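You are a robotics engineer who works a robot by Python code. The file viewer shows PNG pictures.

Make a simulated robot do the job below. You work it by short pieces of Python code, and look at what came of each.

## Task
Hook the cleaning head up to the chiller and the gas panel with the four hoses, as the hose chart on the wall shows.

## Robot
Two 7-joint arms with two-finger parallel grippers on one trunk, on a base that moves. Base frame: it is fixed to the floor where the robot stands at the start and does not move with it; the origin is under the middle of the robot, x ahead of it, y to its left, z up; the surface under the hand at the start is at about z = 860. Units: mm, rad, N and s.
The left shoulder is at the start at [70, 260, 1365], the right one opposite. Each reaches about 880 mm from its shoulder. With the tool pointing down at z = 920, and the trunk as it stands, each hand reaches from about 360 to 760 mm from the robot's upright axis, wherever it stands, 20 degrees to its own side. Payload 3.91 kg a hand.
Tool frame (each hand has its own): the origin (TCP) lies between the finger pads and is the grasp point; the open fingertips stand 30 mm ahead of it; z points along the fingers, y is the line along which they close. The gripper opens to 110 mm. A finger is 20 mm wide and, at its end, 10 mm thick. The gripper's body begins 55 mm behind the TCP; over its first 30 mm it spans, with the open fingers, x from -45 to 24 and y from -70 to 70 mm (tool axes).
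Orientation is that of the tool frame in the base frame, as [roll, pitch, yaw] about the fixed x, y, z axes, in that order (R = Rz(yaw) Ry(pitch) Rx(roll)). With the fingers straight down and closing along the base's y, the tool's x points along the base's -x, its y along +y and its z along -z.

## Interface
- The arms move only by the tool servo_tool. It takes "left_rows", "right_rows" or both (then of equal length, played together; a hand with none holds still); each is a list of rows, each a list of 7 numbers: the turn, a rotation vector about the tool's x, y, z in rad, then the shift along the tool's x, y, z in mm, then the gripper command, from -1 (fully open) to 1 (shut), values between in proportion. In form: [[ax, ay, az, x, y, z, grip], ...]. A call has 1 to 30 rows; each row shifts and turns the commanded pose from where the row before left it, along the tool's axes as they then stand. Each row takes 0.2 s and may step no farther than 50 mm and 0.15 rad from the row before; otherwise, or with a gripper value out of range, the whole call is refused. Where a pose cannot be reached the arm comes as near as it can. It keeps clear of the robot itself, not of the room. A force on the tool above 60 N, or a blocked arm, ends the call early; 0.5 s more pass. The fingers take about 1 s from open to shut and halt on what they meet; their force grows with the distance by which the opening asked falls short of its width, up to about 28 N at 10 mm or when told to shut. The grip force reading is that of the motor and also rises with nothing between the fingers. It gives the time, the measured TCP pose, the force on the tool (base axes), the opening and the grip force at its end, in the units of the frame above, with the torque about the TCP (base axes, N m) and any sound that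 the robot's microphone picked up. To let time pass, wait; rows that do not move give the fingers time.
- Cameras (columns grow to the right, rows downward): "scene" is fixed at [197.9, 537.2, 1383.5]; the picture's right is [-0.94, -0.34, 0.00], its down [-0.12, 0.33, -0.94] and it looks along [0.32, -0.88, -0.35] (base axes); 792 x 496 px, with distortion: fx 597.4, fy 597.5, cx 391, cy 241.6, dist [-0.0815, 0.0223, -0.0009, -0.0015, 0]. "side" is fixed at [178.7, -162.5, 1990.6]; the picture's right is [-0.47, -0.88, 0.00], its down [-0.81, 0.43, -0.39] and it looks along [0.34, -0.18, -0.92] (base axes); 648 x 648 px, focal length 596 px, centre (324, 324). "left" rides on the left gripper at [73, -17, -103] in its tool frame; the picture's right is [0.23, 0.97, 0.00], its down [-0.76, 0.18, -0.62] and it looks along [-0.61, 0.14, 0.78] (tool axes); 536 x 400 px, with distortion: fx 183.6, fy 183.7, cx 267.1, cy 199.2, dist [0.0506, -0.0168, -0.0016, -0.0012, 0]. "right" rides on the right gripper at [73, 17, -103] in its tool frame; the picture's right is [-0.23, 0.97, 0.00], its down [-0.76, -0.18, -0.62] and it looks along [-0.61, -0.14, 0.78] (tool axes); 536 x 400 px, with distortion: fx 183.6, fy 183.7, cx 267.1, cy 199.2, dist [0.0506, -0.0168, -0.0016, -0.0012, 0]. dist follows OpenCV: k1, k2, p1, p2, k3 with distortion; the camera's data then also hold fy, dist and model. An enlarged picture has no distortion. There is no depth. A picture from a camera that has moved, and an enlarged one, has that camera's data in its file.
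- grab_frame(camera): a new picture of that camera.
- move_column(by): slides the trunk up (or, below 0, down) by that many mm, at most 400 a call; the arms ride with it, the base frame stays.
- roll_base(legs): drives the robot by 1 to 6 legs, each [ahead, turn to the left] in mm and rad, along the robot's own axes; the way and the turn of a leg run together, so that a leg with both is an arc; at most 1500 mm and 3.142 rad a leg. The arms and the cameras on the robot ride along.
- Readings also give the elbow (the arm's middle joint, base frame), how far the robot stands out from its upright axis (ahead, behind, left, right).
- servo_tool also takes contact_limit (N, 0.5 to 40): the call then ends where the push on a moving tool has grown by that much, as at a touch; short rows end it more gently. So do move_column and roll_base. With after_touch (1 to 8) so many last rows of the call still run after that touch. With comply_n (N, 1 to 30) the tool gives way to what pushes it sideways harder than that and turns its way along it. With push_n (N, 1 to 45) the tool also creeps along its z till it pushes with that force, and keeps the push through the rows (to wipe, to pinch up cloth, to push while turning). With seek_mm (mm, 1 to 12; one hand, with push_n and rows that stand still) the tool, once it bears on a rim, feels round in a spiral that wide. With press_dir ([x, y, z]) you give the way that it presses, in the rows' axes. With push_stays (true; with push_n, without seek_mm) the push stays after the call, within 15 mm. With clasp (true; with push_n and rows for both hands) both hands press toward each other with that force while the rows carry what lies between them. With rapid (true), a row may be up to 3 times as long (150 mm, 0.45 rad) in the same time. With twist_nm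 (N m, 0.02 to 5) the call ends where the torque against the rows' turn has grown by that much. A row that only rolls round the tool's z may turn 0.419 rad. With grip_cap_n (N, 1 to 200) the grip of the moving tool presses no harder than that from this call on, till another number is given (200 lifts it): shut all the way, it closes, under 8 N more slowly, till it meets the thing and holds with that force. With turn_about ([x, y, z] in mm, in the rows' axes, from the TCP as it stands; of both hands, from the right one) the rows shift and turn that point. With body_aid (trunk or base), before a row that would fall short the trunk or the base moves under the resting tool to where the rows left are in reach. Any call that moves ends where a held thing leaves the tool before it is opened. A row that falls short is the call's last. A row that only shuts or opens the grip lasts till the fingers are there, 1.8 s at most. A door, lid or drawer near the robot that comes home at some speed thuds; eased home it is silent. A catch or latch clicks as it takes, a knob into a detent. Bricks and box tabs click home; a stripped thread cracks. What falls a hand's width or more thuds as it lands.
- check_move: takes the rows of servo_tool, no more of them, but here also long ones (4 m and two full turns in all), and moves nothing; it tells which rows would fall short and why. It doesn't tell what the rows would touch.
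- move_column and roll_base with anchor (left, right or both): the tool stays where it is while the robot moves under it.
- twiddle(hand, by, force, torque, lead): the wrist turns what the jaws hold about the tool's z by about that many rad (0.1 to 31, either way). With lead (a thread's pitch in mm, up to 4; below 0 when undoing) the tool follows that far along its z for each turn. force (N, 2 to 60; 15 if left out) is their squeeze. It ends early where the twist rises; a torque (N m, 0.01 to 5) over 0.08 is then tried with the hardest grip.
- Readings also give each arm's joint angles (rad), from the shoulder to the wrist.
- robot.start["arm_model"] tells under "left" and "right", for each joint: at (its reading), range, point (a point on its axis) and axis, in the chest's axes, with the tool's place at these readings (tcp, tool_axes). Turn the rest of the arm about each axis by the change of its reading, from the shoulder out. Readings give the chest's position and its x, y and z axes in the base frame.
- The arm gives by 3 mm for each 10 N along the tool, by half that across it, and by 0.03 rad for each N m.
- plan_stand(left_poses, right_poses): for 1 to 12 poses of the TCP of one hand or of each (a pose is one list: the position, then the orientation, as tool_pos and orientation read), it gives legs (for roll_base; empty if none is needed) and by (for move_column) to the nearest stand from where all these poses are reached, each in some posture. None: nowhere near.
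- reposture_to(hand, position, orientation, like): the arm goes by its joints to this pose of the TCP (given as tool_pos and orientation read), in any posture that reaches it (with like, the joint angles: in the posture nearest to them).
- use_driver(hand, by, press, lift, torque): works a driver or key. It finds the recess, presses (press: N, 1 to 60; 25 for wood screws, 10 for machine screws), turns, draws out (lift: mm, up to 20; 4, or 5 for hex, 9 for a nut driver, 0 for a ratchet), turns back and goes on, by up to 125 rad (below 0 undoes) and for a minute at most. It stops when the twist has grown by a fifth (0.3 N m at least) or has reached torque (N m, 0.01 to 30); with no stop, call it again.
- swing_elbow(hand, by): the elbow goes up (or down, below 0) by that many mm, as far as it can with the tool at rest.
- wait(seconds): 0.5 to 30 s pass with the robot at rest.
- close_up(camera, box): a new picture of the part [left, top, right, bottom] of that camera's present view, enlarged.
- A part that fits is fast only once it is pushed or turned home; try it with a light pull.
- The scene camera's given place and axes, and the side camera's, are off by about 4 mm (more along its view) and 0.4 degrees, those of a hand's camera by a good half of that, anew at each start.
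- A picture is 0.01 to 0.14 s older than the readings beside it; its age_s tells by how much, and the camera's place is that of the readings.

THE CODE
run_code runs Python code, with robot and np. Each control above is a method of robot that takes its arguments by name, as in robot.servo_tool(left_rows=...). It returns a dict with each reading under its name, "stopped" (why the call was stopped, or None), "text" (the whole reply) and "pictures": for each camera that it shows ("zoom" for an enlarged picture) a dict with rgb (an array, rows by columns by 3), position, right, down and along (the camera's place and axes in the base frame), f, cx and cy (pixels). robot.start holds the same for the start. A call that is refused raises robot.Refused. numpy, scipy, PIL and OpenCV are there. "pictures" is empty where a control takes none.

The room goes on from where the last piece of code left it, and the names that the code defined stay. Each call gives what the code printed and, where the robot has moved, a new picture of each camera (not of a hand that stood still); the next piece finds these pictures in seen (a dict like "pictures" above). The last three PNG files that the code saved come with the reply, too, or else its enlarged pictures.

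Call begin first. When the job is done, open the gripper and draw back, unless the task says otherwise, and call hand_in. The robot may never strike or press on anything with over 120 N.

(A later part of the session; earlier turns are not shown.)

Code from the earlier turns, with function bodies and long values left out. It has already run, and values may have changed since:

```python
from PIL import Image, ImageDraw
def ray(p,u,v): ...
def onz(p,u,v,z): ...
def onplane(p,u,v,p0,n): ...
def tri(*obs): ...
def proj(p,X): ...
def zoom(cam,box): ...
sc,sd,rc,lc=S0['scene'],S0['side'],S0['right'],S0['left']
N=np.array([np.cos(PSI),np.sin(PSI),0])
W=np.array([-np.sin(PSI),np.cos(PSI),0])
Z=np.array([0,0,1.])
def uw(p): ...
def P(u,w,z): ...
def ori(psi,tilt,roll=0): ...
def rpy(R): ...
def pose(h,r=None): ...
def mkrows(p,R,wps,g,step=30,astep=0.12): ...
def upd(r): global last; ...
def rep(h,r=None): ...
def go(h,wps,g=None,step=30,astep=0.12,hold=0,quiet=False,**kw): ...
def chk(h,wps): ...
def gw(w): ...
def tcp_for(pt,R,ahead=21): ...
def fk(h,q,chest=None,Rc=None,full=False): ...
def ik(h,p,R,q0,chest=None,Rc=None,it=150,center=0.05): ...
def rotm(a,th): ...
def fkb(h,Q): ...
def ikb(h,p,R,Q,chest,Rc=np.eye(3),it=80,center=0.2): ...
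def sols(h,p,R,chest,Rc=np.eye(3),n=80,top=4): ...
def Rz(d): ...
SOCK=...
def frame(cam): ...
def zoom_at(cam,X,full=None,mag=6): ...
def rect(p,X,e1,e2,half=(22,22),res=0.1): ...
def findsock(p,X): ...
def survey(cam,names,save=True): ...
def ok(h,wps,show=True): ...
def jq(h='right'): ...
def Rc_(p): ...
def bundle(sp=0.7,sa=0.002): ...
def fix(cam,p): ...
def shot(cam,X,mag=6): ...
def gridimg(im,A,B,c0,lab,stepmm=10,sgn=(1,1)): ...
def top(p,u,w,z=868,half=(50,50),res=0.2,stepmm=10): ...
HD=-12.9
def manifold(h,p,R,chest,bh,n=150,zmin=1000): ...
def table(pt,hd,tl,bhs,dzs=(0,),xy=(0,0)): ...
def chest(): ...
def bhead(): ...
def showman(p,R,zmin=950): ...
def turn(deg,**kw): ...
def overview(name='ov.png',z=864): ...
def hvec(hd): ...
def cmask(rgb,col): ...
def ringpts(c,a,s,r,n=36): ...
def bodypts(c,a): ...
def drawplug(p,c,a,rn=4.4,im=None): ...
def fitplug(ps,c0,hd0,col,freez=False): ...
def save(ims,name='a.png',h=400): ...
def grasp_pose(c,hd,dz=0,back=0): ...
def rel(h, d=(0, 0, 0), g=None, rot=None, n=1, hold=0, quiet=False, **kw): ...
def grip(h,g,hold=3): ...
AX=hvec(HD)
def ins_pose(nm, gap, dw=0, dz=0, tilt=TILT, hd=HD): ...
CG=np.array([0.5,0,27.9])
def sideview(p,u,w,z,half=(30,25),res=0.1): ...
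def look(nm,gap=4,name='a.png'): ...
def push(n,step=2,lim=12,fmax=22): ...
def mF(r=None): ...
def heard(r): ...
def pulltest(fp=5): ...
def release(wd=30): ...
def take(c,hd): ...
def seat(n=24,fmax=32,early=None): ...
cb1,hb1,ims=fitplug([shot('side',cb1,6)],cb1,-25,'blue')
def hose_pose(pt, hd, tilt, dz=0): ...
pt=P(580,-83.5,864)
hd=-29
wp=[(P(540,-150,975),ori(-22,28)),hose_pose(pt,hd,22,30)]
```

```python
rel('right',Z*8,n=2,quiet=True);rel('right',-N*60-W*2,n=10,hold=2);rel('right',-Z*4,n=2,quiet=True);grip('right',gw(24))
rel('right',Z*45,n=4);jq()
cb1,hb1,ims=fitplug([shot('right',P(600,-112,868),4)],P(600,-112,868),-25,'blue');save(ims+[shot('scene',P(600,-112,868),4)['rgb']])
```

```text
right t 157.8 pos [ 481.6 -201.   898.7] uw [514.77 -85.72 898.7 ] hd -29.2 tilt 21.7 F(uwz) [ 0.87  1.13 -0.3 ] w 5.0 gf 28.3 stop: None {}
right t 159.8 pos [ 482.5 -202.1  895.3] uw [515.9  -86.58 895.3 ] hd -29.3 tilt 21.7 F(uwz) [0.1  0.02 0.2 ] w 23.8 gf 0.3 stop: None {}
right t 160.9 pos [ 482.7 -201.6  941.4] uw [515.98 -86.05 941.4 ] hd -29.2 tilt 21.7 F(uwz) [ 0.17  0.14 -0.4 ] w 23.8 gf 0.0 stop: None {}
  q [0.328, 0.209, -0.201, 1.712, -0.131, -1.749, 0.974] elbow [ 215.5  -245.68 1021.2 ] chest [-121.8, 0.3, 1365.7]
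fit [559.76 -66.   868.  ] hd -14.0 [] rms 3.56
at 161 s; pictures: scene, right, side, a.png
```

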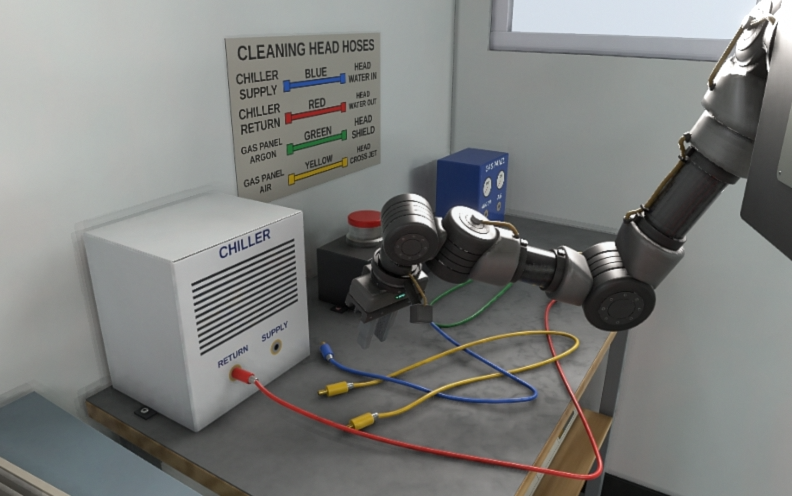

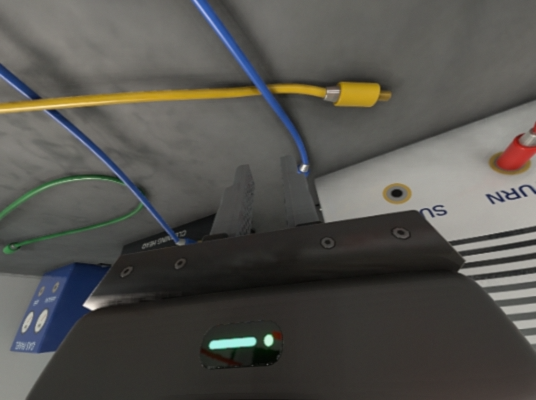

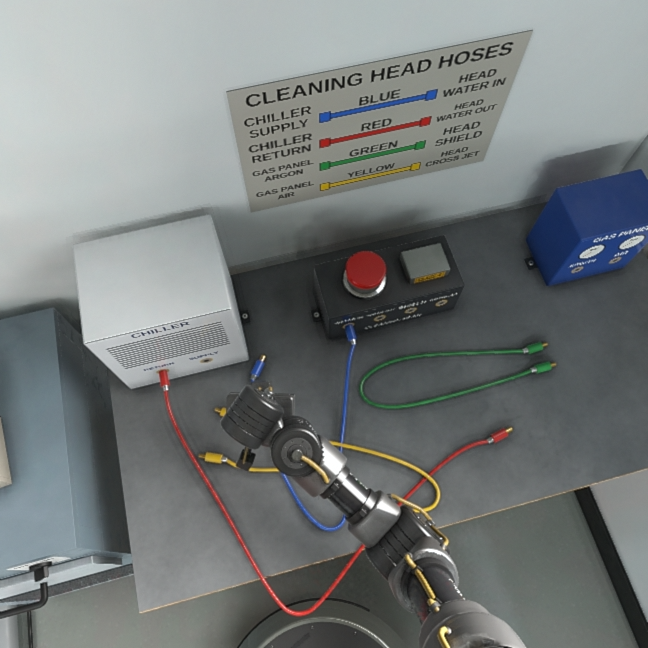

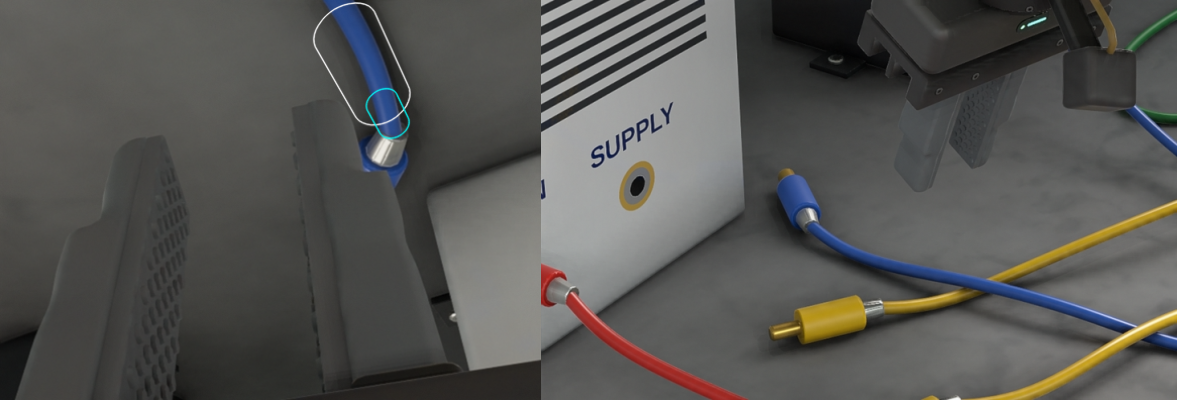

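```python
c0=onz(fix('side',sd),257,369,868);print(uw(c0))
cb1,hb1,ims=fitplug([shot('side',c0,6),shot('scene',c0,6)],c0,-50,'blue');save(ims)
def corners(p,R,yh=62):
    pts=[[x,y,z] for x in(-45,24) for y in(-yh,yh) for z in(-55,-85)]
    return np.array([uw(p+R@np.array(q,float)) for q in pts])
print(corners(*grasp_pose(cb1,hb1)))
overview()
```

```text
[608.42 -80.41 868.  ]
fit [613.09 -77.85 868.  ] hd -50.6 [] rms 0.68
[[ 573.18 -125.38  962.13]
 [ 561.27 -116.27  988.11]
 [ 648.5   -26.88  962.13]
 [ 636.59  -17.77  988.11]
 [ 525.71  -89.09  927.63]
 [ 513.8   -79.97  953.61]
 [ 601.03    9.42  927.63]
 [ 589.12   18.53  953.61]]
at 162 s; pictures: a.png, ov.png
```

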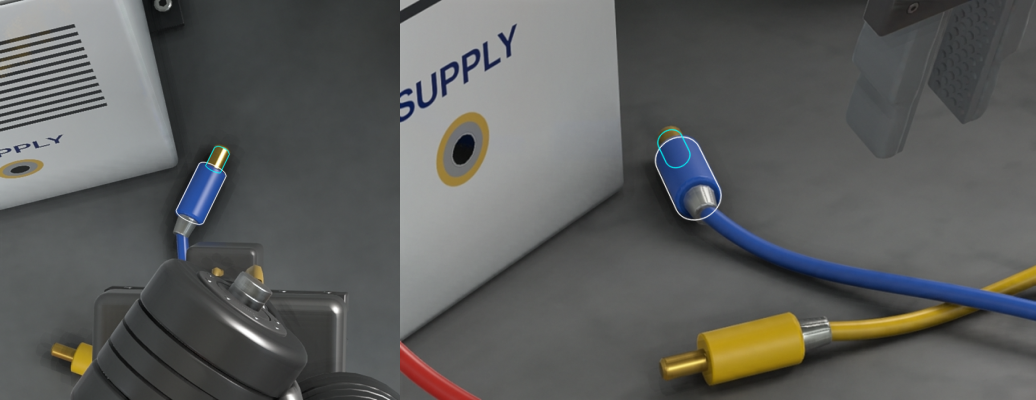

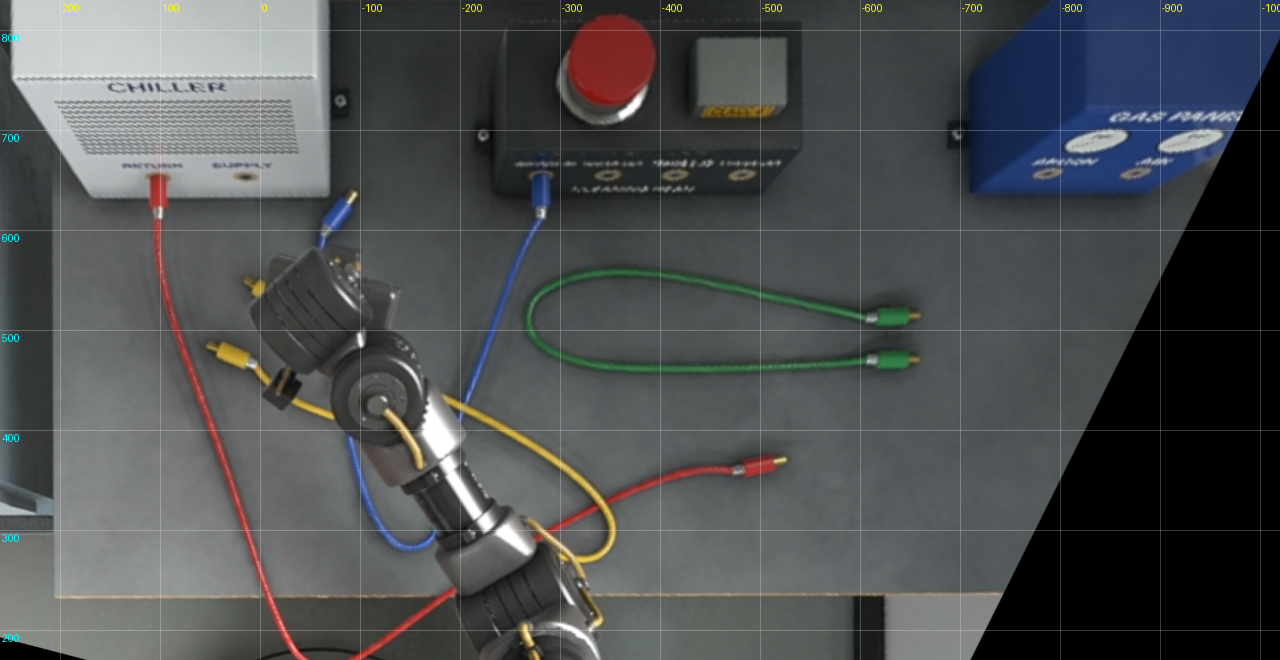

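```python
c=cb1-hvec(hb1)*1;hd=-26
print(corners(*grasp_pose(c,hd))[:,0].max())
wp=[grasp_pose(c,hd,45,30)]
if ok('right',wp+[grasp_pose(c,hd)]):
    go('right',wp,g=gw(42),step=12,hold=2)
    r=go('right',[grasp_pose(c,hd,20,0)],step=4,contact_limit=4,hold=1)
    if not r['stopped']:
        print(take(c,hd))
    save([shot('right',c,4)['rgb'],shot('scene',c,6)['rgb']])
```

```text
623.2728643362904
right t 163.8 pos [ 539.5 -195.   935.6] uw [569.77 -66.65 935.6 ] hd -26.0 tilt 30.3 F(uwz) [-0.07  0.29  0.  ] w 41.9 gf 0.0 stop: None {}
right t 166.2 pos [ 564.6 -208.5  912.6] uw [597.29 -74.06 912.6 ] hd -26.0 tilt 30.0 F(uwz) [ 0.11 -0.9  -0.9 ] w 41.9 gf 0.0 stop: None {}
touch [598.4  -74.83 891.1 ] True
  q [0.482, 0.298, -0.414, 1.326, -0.096, -1.365, 1.059] elbow [ 266.28 -251.13 1055.4 ] chest [-121.8, 0.0, 1365.6]
right t 171.9 pos [ 565.6 -208.6  892. ] uw [598.29 -73.93 892.  ] hd -26.0 tilt 30.0 F(uwz) [0.75 1.2  0.5 ] w 14.7 gf 27.9 stop: None {}
True
at 172 s; pictures: scene, right, side, a.png
```

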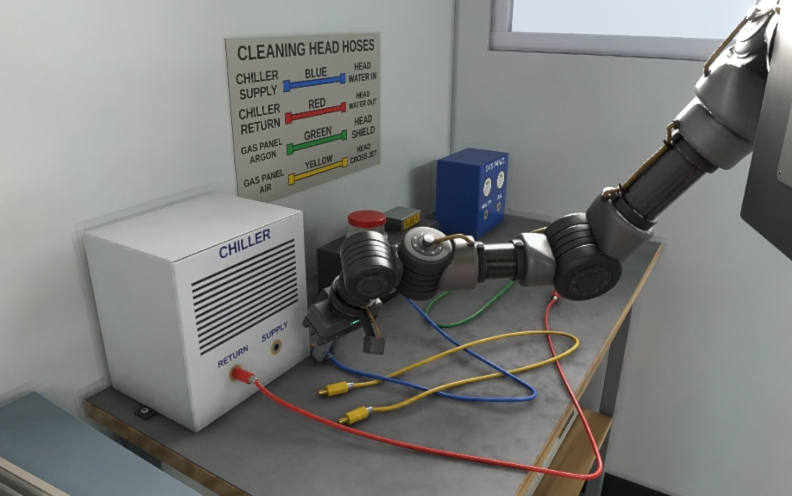

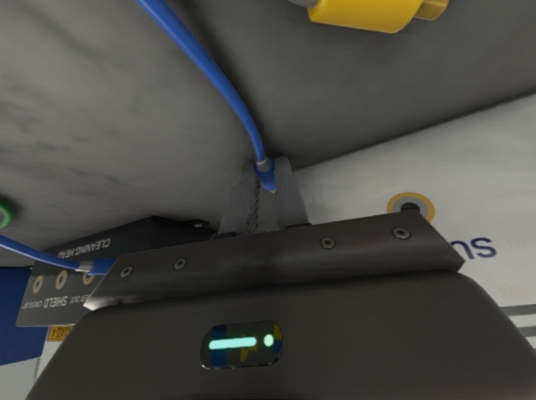

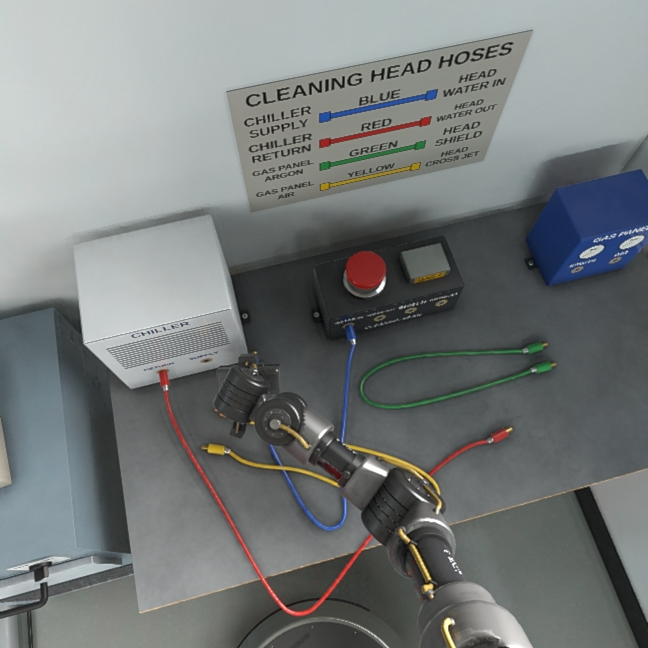

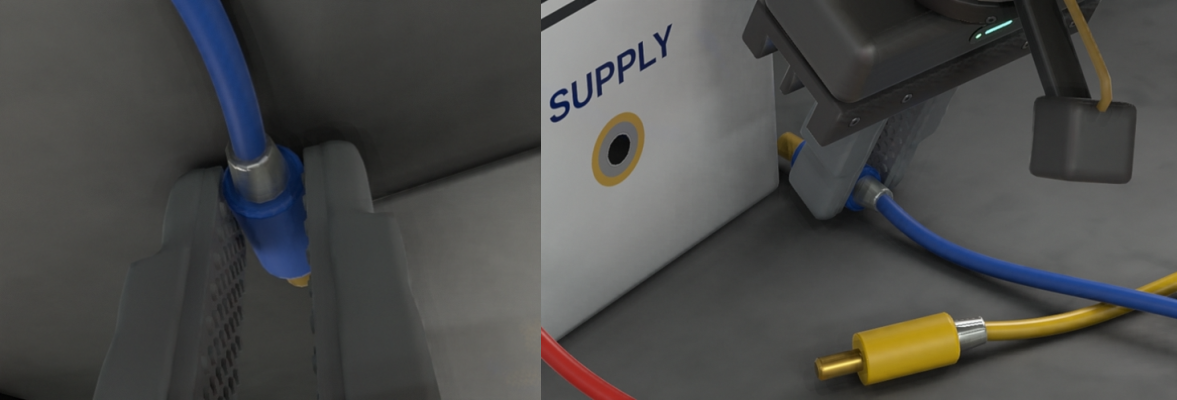

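```python
rel('right',-N*30+Z*15,n=6)
wp=[(P(562,-50,935),ori(-18,30)),ins_pose('sup',28)]
if ok('right',wp+[ins_pose('sup',-20)]): go('right',wp,step=8,hold=2);jq();look('sup',26);print(uw(SOCK['sup']))
```

```text
right t 173.5 pos [ 537.1 -201.5  906.2] uw [568.92 -73.53 906.2 ] hd -25.9 tilt 29.9 F(uwz) [ 0.65 -0.16  0.3 ] w 14.7 gf 27.9 stop: None {}
right t 176.8 pos [ 549.9 -122.9  941.5] uw [563.44   5.92 941.5 ] hd -12.8 tilt 30.1 F(uwz) [-0.32 -0.38 -0.9 ] w 14.6 gf 28.4 stop: None {}
  q [0.497, 0.209, -0.435, 1.487, -0.169, -1.487, 0.953] elbow [ 260.56 -219.29 1049.9 ] chest [-121.6, 0.1, 1365.7]
[632.3    8.06 915.93]
at 177 s; pictures: scene, right, side, a.png
```

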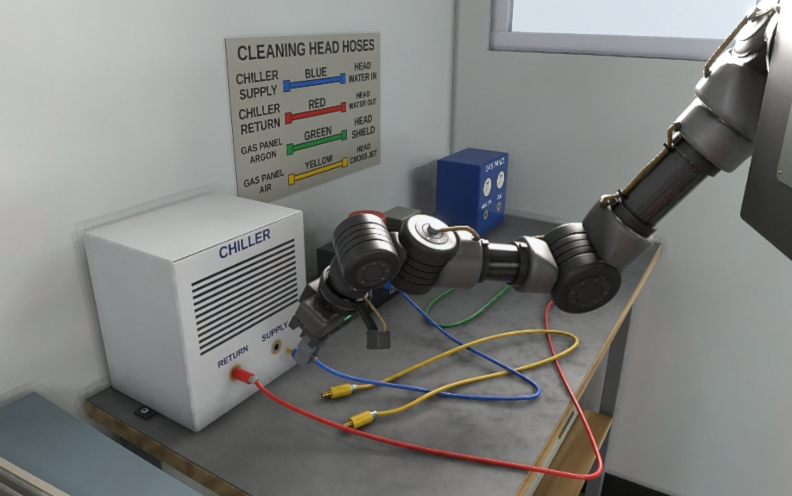

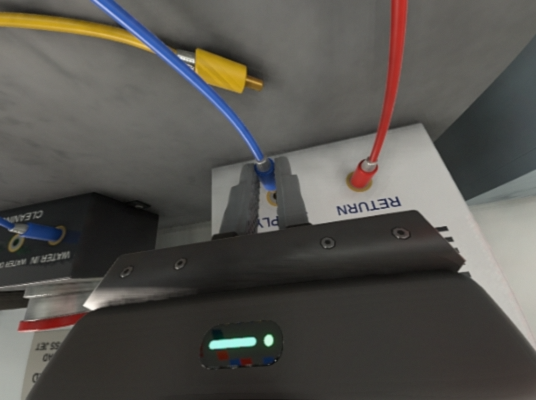

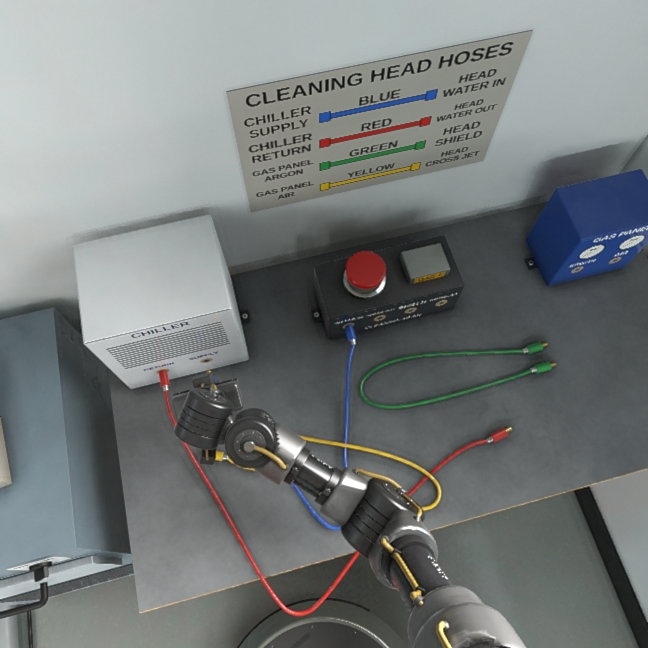

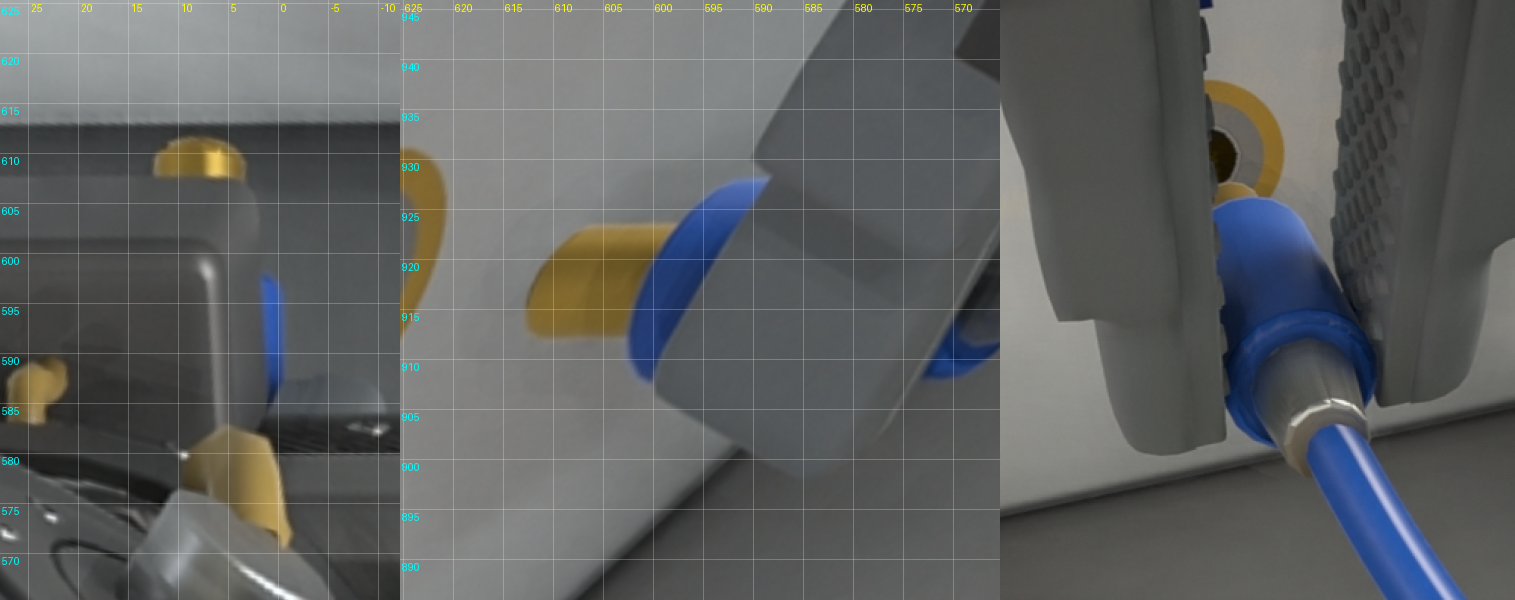

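```python
rel('right',AX*18+W*0.3-Z*2,n=4,hold=2);look('sup',4);
```

```text
right t 178.1 pos [ 567.3 -127.2  938.4] uw [581.36   5.7  938.4 ] hd -12.8 tilt 30.1 F(uwz) [-0.26  0.25 -0.8 ] w 14.6 gf 28.0 stop: None {}
at 178 s; pictures: scene, right, side, a.png
```

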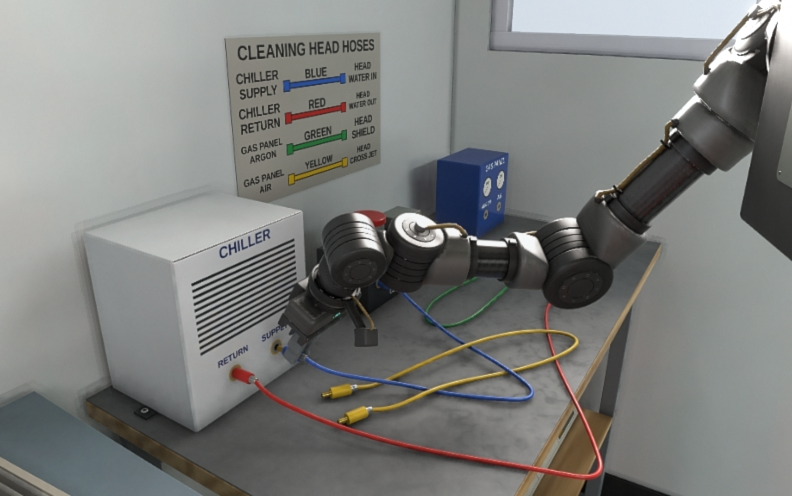

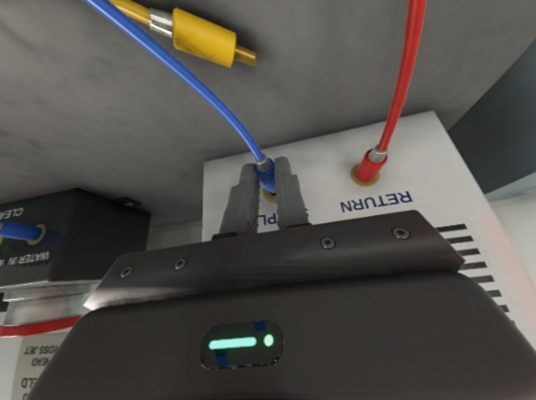

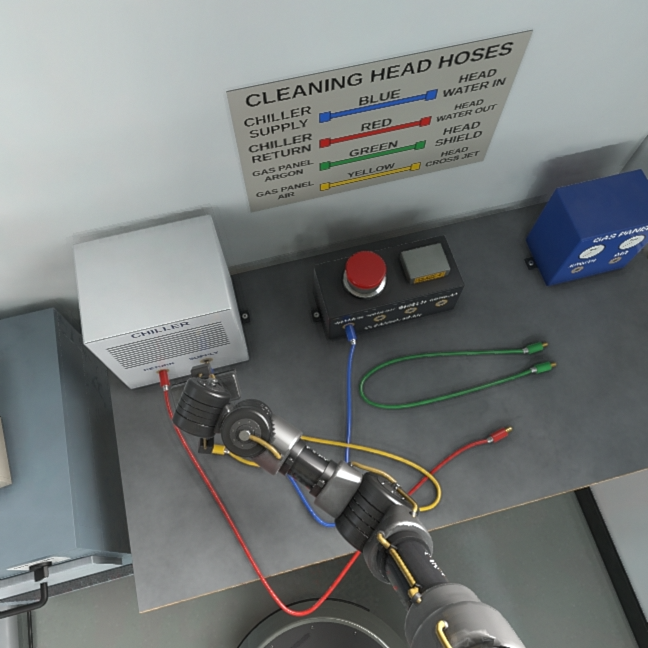

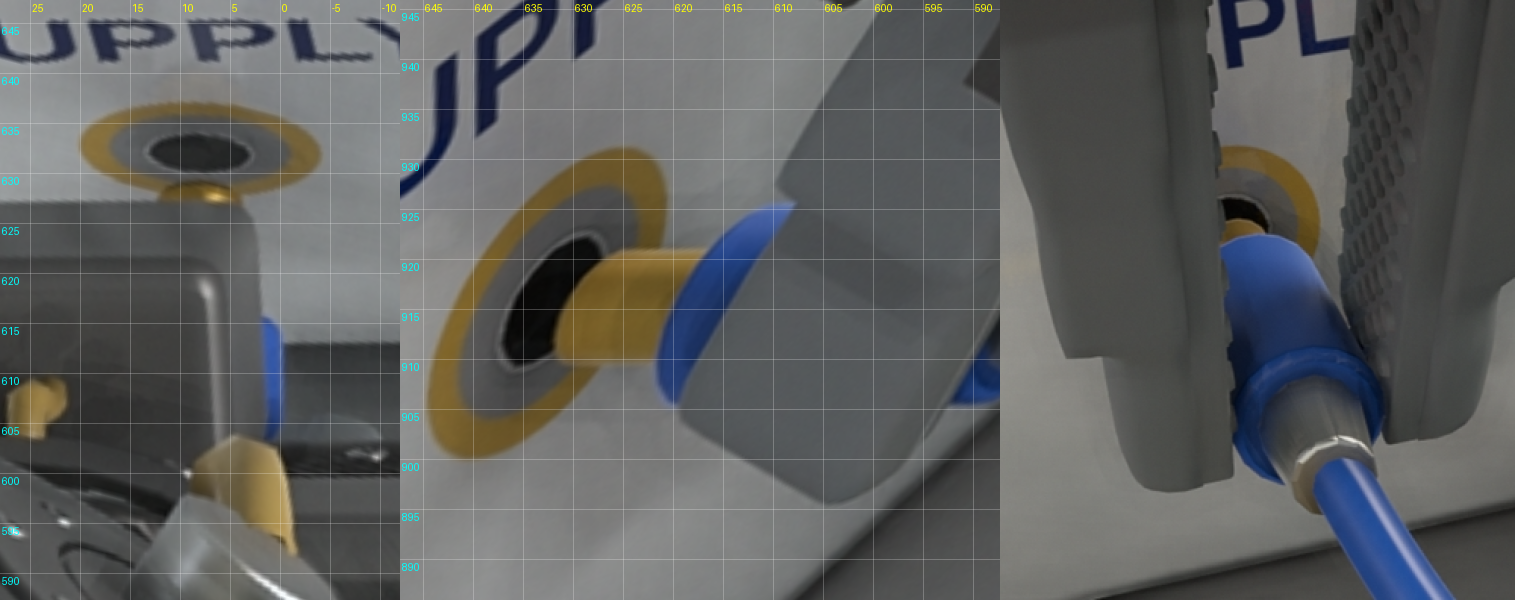

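```python
rel('right',Z*0.5,hold=2)
def finish(nm,early=8):
    if seat(early=early):
        if pulltest():
            release()
            save([shot('scene',SOCK[nm]-AX*20,6)['rgb'],shot('right',SOCK[nm]-AX*20,4)['rgb']],'b.png');return True
    look(nm,0);return False
print(finish('sup'))
```

```text
right t 178.8 pos [ 567.  -127.3  938.3] uw [581.09   5.54 938.3 ] hd -12.8 tilt 30.1 F(uwz) [ 1.23 -0.43 -0.9 ] w 14.6 gf 28.2 stop: None {}
 1.7 [582.78   8.4  938.4 ] F [-0.37 -0.1  -0.63] w 14.6 []
 5.2 [586.25   7.16 940.  ] F [-0.37 -0.46 -0.37] w 14.6 []
 5.7 [586.83   6.47 939.3 ] F [-0.67  0.14 -1.13] w 14.6 []
 7.8 [588.9    7.27 940.  ] F [-1.9   0.29 -2.29] w 14.6 []
 8.5 [589.54   6.29 940.  ] F [-4.81  0.34 -1.58] w 14.6 []
 10.8 [591.92   7.98 938.8 ] F [-4.13 -0.64 -2.58] w 14.6 []
 11.0 [592.12   7.1  938.9 ] F [-5.77 -0.05 -1.21] w 14.6 []
 12.7 [593.73   7.68 939.8 ] F [-8.91  0.82 -0.75] w 14.6 []
 13.2 [594.24   7.7  940.1 ] F [-11.49   0.1   -2.71] w 14.6 []
 14.9 [595.98   6.87 940.  ] F [-14.87   0.09  -1.55] w 14.6 []
 18.1 [599.2    6.71 938.  ] F [-12.11   0.72  -1.44] w 14.6 ['heard: snap']
 pull [599.1    6.68 937.8 ] [-6.45  0.77 -1.99] []
 pull [598.98   6.76 937.8 ] [-4.59  0.18 -1.96] []
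 pull [598.98   6.76 937.7 ] [-2.68  0.14 -1.71] []
 pull [598.89   6.73 937.5 ] [ 0.71  0.92 -0.68] []
 pull [598.89   6.73 937.5 ] [2.63 1.19 0.2 ] []
 pull [597.77   7.09 938.5 ] [6.49 1.97 1.11] []
 rest [ 2.45  1.58 -0.78]
right t 199.5 pos [ 582.8 -129.5  938.7] uw [596.97   7.   938.7 ] hd -12.7 tilt 30.3 F(uwz) [ 0.41 -0.42  0.6 ] w 29.3 gf 0.0 stop: None {}
right t 200.8 pos [ 558.9 -124.1  984.8] uw [572.47   6.8  984.8 ] hd -12.7 tilt 30.3 F(uwz) [-0.17  0.27 -0.2 ] w 29.3 gf 0.0 stop: None {}
right t 201.6 pos [ 539.7 -120.1 1005.4] uw [ 552.87    6.31 1005.4 ] hd -12.7 tilt 30.3 F(uwz) [-0.46 -0.21 -0.8 ] w 29.3 gf 0.1 stop: None {}
True
at 202 s; pictures: scene, right, side, b.png
```

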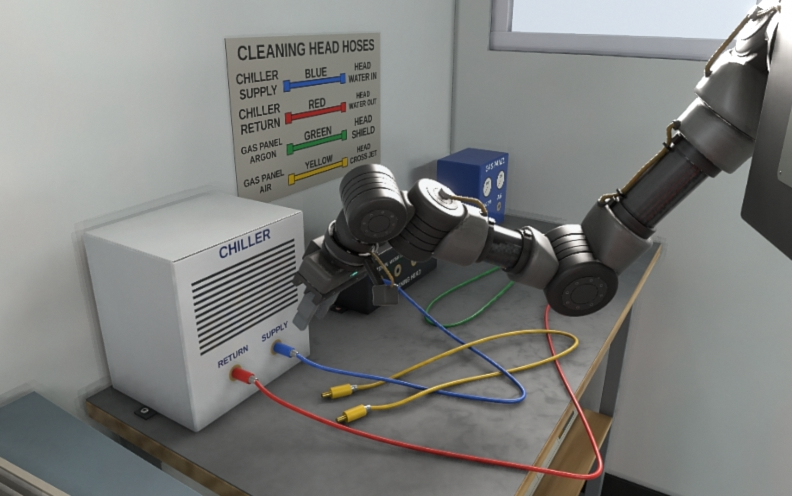

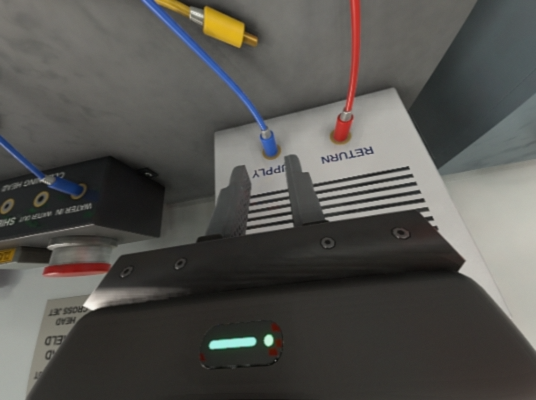

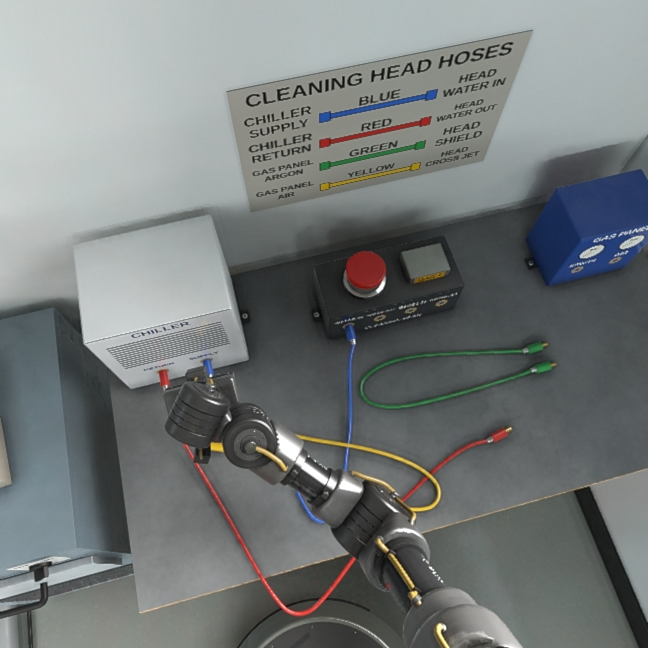

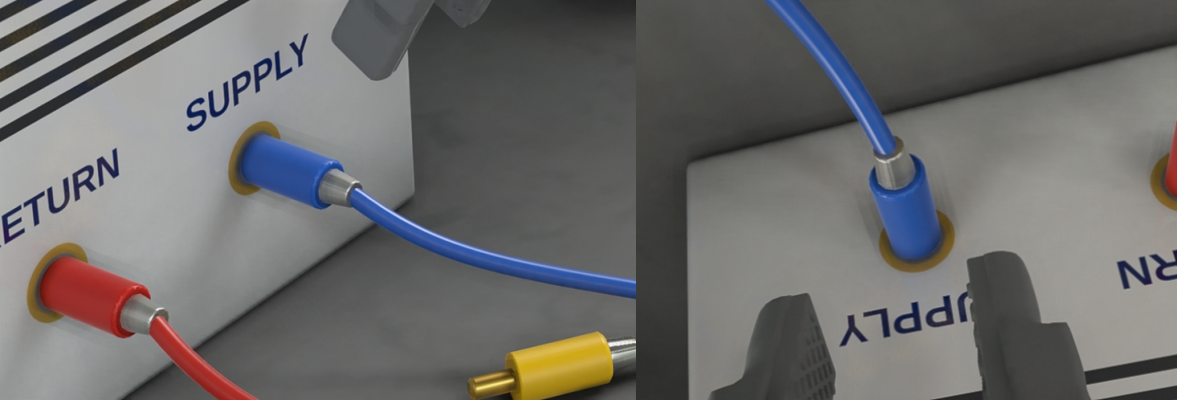

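```python
turn(-38);rep('right');jq()
overview()
c0=onz(fix('side',sd),499,436,868);print(uw(c0))
```

```text
turn None [-122.3, 0.8, -0.654] -37.6
right t 205.3 pos [ 235.1 -569.4 1004.3] uw [ 358.91 -500.67 1004.3 ] hd -60.9 tilt 30.4 F(uwz) [ 1.16 -0.14  0.8 ] w 29.3 gf 0.0 stop: None {}
  q [0.515, 0.171, -0.353, 1.648, -0.192, -1.682, 0.897] elbow [   5.82 -426.85 1052.1 ] chest [-121.6, -0.2, 1364.1]
[ 362.46 -495.92  868.  ]
at 205 s; pictures: scene, right, left, side, ov.png
```

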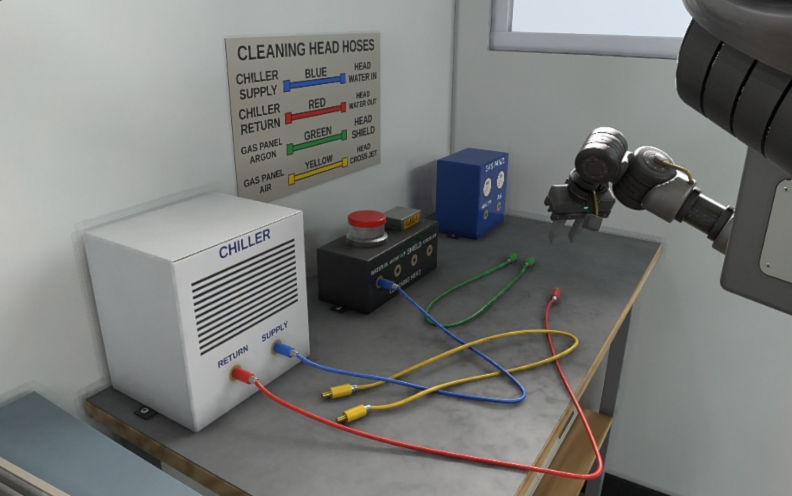

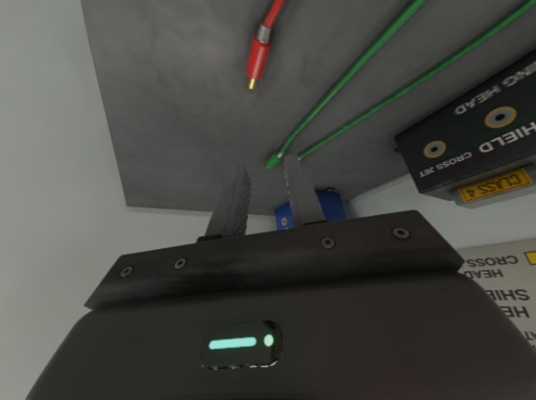

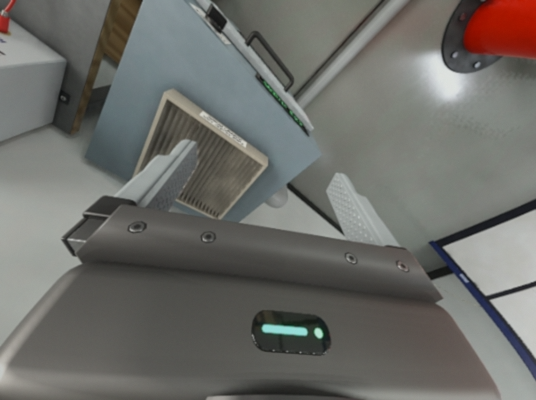

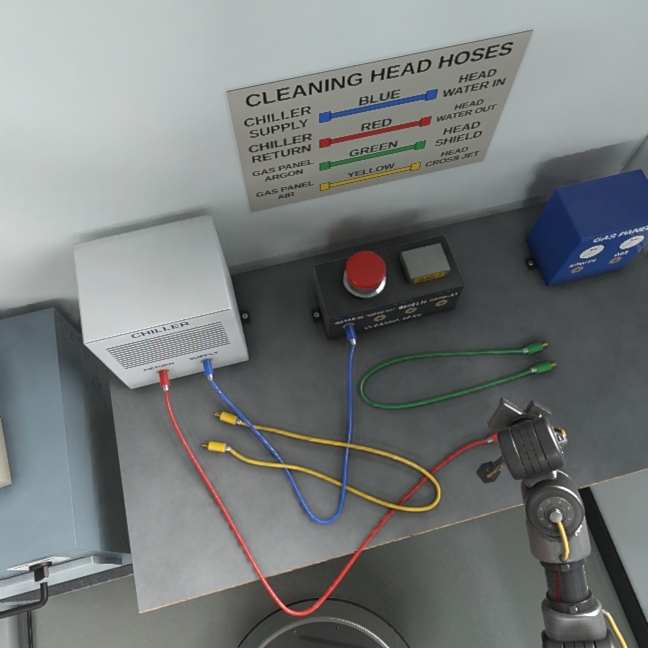

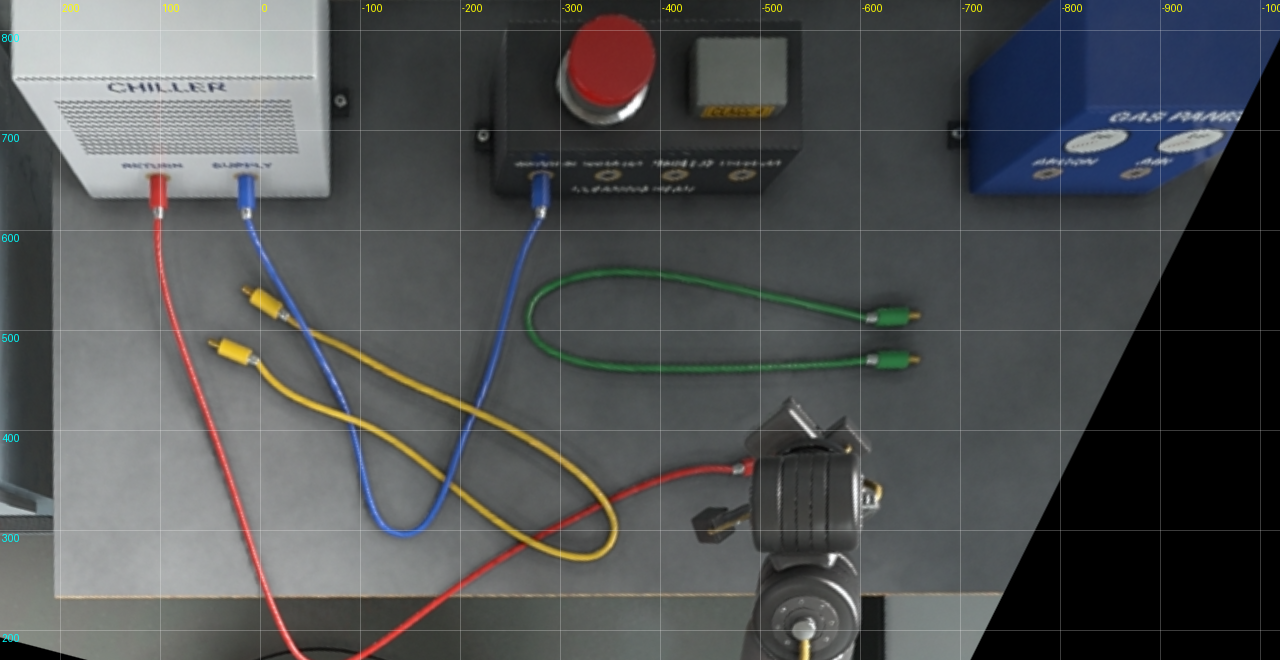

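```python
c,hd,ims=fitplug([shot('right',c0,4),shot('scene',c0,6)],c0,-92,'red')
wp=[grasp_pose(c,hd,70,20),grasp_pose(c,hd,30,10)]
if ok('right',wp+[grasp_pose(c,hd)]):
    go('right',wp,g=gw(32),step=15,astep=0.08,hold=2);jq()
    c1,h1,i2=fitplug([shot('right',c,4)],c,hd,'red')
    go('right',[grasp_pose(c,hd,15)],step=5,hold=1)
    if take(c,hd): rel('right',Z*50,n=5,hold=1)
    save(ims+i2+[shot('right',pose('right')[0]+pose('right')[1]@CG,4)['rgb']])
xy=chest()[0][:2]
print('out');table(P(619,-337,915),HD,30,(-25,-15,-5,5),(0,),xy)
```

```text
fit [ 364.76 -496.14  868.  ] hd -90.9 [] rms 20.83
right t 208.0 pos [ 242.5 -542.7  923.2] uw [ 360.02 -472.99  923.2 ] hd -90.9 tilt 29.7 F(uwz) [-0.5  -0.94 -0.1 ] w 31.5 gf 0.0 stop: None {}
  q [0.62, 0.182, -0.75, 1.337, 0.054, -1.7, 1.468] elbow [  35.05 -437.15 1071.7 ] chest [-121.6, -0.0, 1364.1]
fit [ 364.97 -494.65  868.  ] hd -91.3 [] rms 0.54
right t 209.2 pos [ 240.5 -551.9  907.1] uw [ 360.17 -482.4   907.1 ] hd -91.0 tilt 30.1 F(uwz) [-0.86  0.62  0.  ] w 31.5 gf 0.1 stop: None {}
touch [ 362.68 -481.71  891.  ] True
  q [0.613, 0.175, -0.768, 1.234, 0.068, -1.59, 1.48] elbow [  31.52 -429.55 1069.6 ] chest [-121.4, -0.2, 1364.0]
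right t 214.1 pos [ 241.9 -552.7  891.2] uw [ 361.72 -482.86  891.2 ] hd -91.0 tilt 30.1 F(uwz) [-0.26  0.25 -0.5 ] w 14.6 gf 27.7 stop: None {}
right t 215.5 pos [ 242.6 -550.8  941.9] uw [ 361.97 -480.85  941.9 ] hd -91.0 tilt 30.4 F(uwz) [-0.03  1.02 -0.3 ] w 14.6 gf 27.9 stop: None {}
out
  dz 0 bh -25 [ 1.05  0.08 -0.76  0.51 -0.66 -0.69  0.97] mg 0.48 elbow z 1196 (1164..1275)
  dz 0 bh -15 [ 1.3   0.44 -1.76  0.96 -0.71 -0.27  2.  ] mg 0.76 elbow z 1262 (1101..1308)
  dz 0 bh -5 [ 1.29  0.75 -1.77  1.24 -0.68 -0.36  2.11] mg 0.78 elbow z 1275 (1112..1324)
  dz 0 bh 5 [ 1.21  1.03 -1.71  1.43 -0.66 -0.43  2.14] mg 0.81 elbow z 1282 (1093..1294)
at 216 s; pictures: scene, right, side
```

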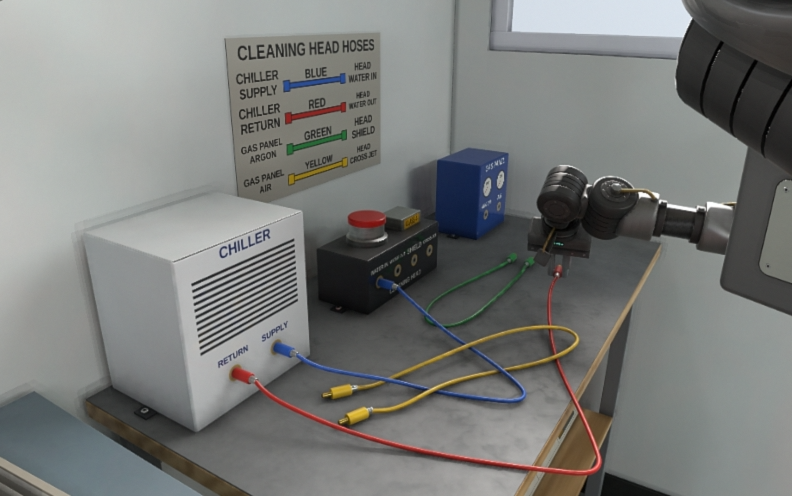

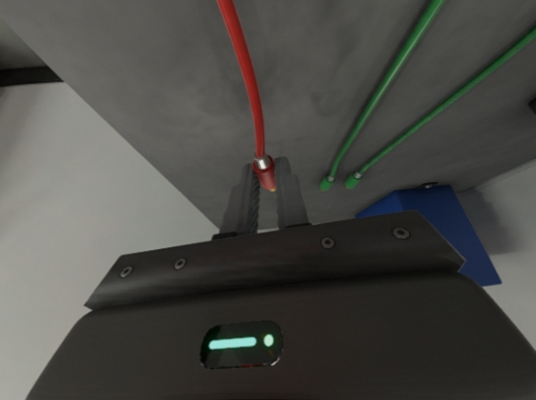

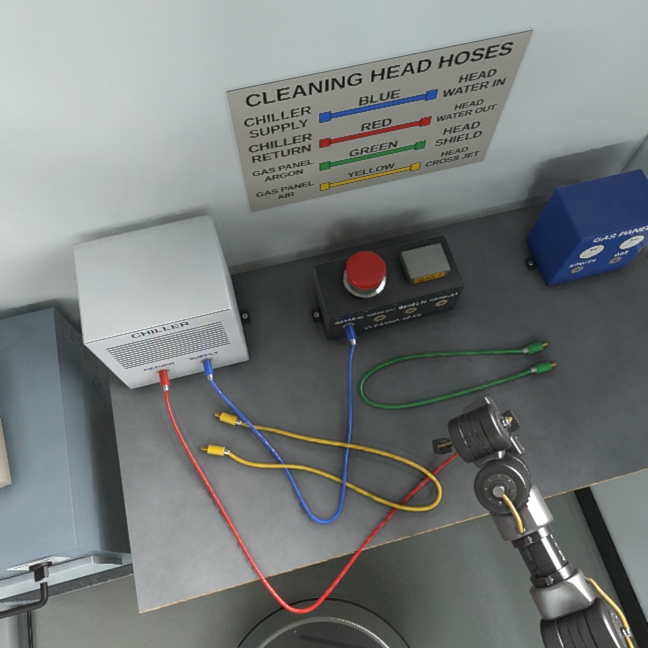

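```python
wp=[(P(420,-470,950),ori(-60,30))]
if ok('right',wp): go('right',wp,step=10,astep=0.06);jq()
turn(-25);rep('right')
r=upd(robot.roll_base(legs=[[0,0.0001]])) if False else None
wp=[(P(520,-345,948),ori(-30,30)),ins_pose('out',28)]
if ok('right',wp+[ins_pose('out',-20)]): go('right',wp,step=8,astep=0.06,hold=2);jq();look('out',26);print(uw(SOCK['out']))
```

```text
right t 218.3 pos [ 301.6 -555.8  949.5] uw [ 420.55 -472.24  949.5 ] hd -59.8 tilt 30.0 F(uwz) [-0.08 -0.53 -1.3 ] w 14.6 gf 28.3 stop: None {}
  q [0.632, 0.129, -0.536, 1.311, -0.195, -1.459, 1.049] elbow [  49.1  -424.81 1072.8 ] chest [-121.3, -0.1, 1364.1]
turn None [-119.5, -4.4, -0.431] -24.8
right t 221.0 pos [ 413.2 -447.7  950.3] uw [ 504.52 -341.52  950.3 ] hd -46.9 tilt 29.9 F(uwz) [ 0.38  1.01 -0.6 ] w 14.6 gf 28.1 stop: None {}
right t 223.7 pos [ 472.3 -457.   939.7] uw [ 564.18 -337.08  939.7 ] hd -13.2 tilt 29.9 F(uwz) [-0.74  0.96 -0.5 ] w 14.6 gf 27.7 stop: None {}
  q [0.759, 0.079, -0.323, 0.97, -0.548, -1.087, 0.621] elbow [ 170.2  -376.17 1108.  ] chest [-120.5, 0.3, 1364.6]
[ 634.03 -337.43  915.3 ]
at 224 s; pictures: scene, right, left, side, a.png
```

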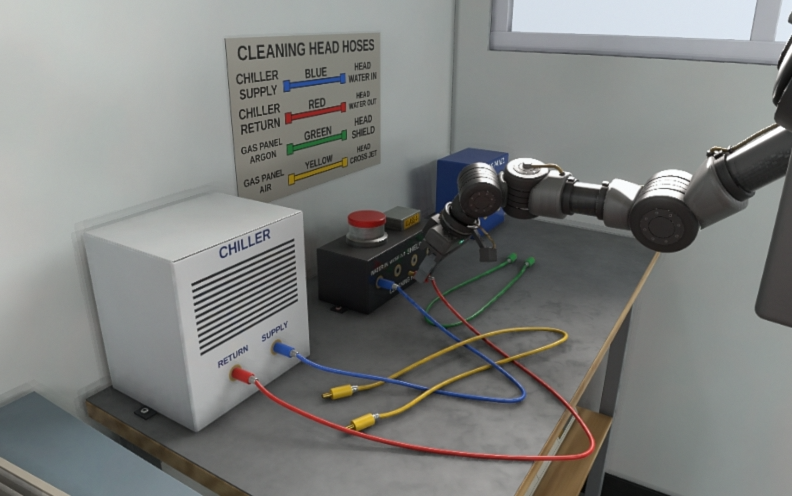

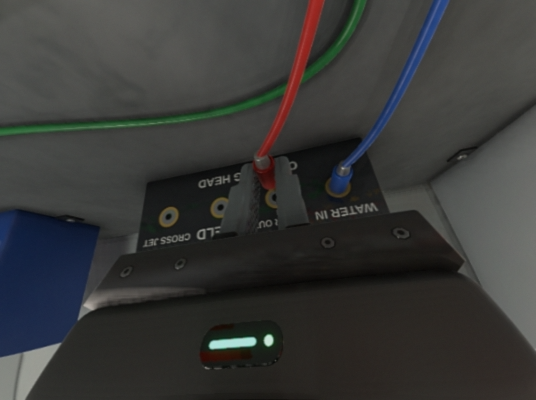

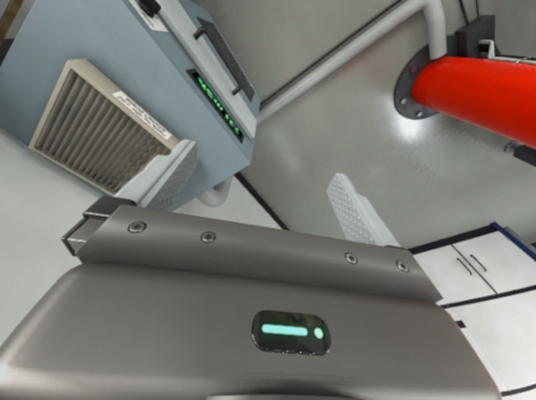

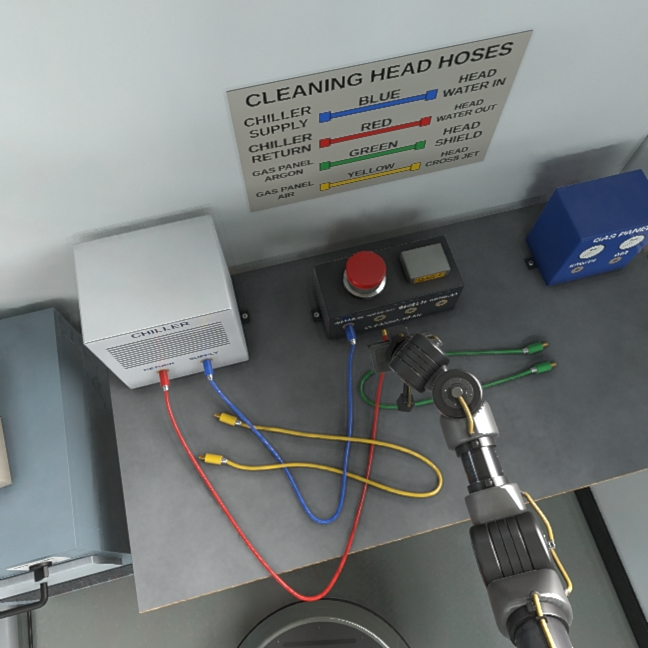

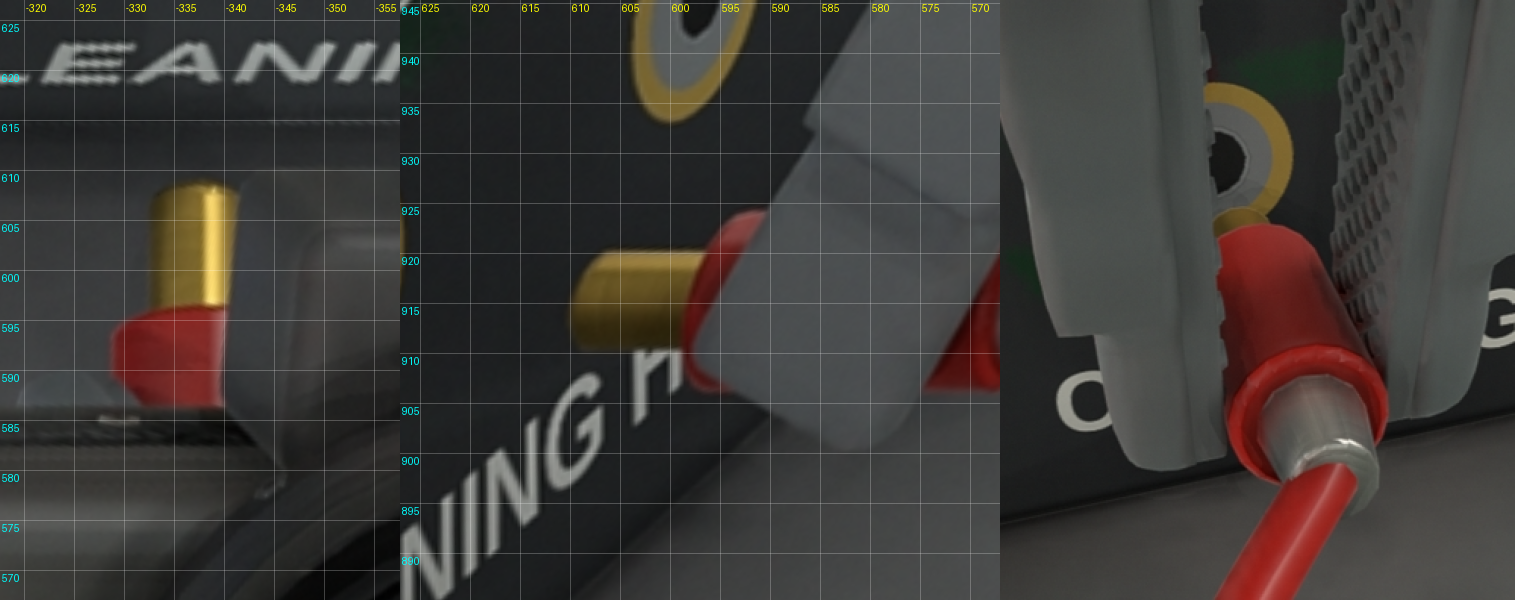

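```python
rel('right',AX*23-W*0.2,n=5,hold=2);jq();look('out',4);
```

```text
right t 225.2 pos [ 495.2 -463.1  940.2] uw [ 587.87 -337.79  940.2 ] hd -13.3 tilt 29.8 F(uwz) [-0.39 -0.09 -0.1 ] w 14.6 gf 27.9 stop: None {}
  q [0.845, 0.052, -0.353, 0.798, -0.489, -1.009, 0.572] elbow [ 192.93 -367.56 1135.5 ] chest [-120.6, 0.4, 1364.6]
at 225 s; pictures: scene, right, side, a.png
```

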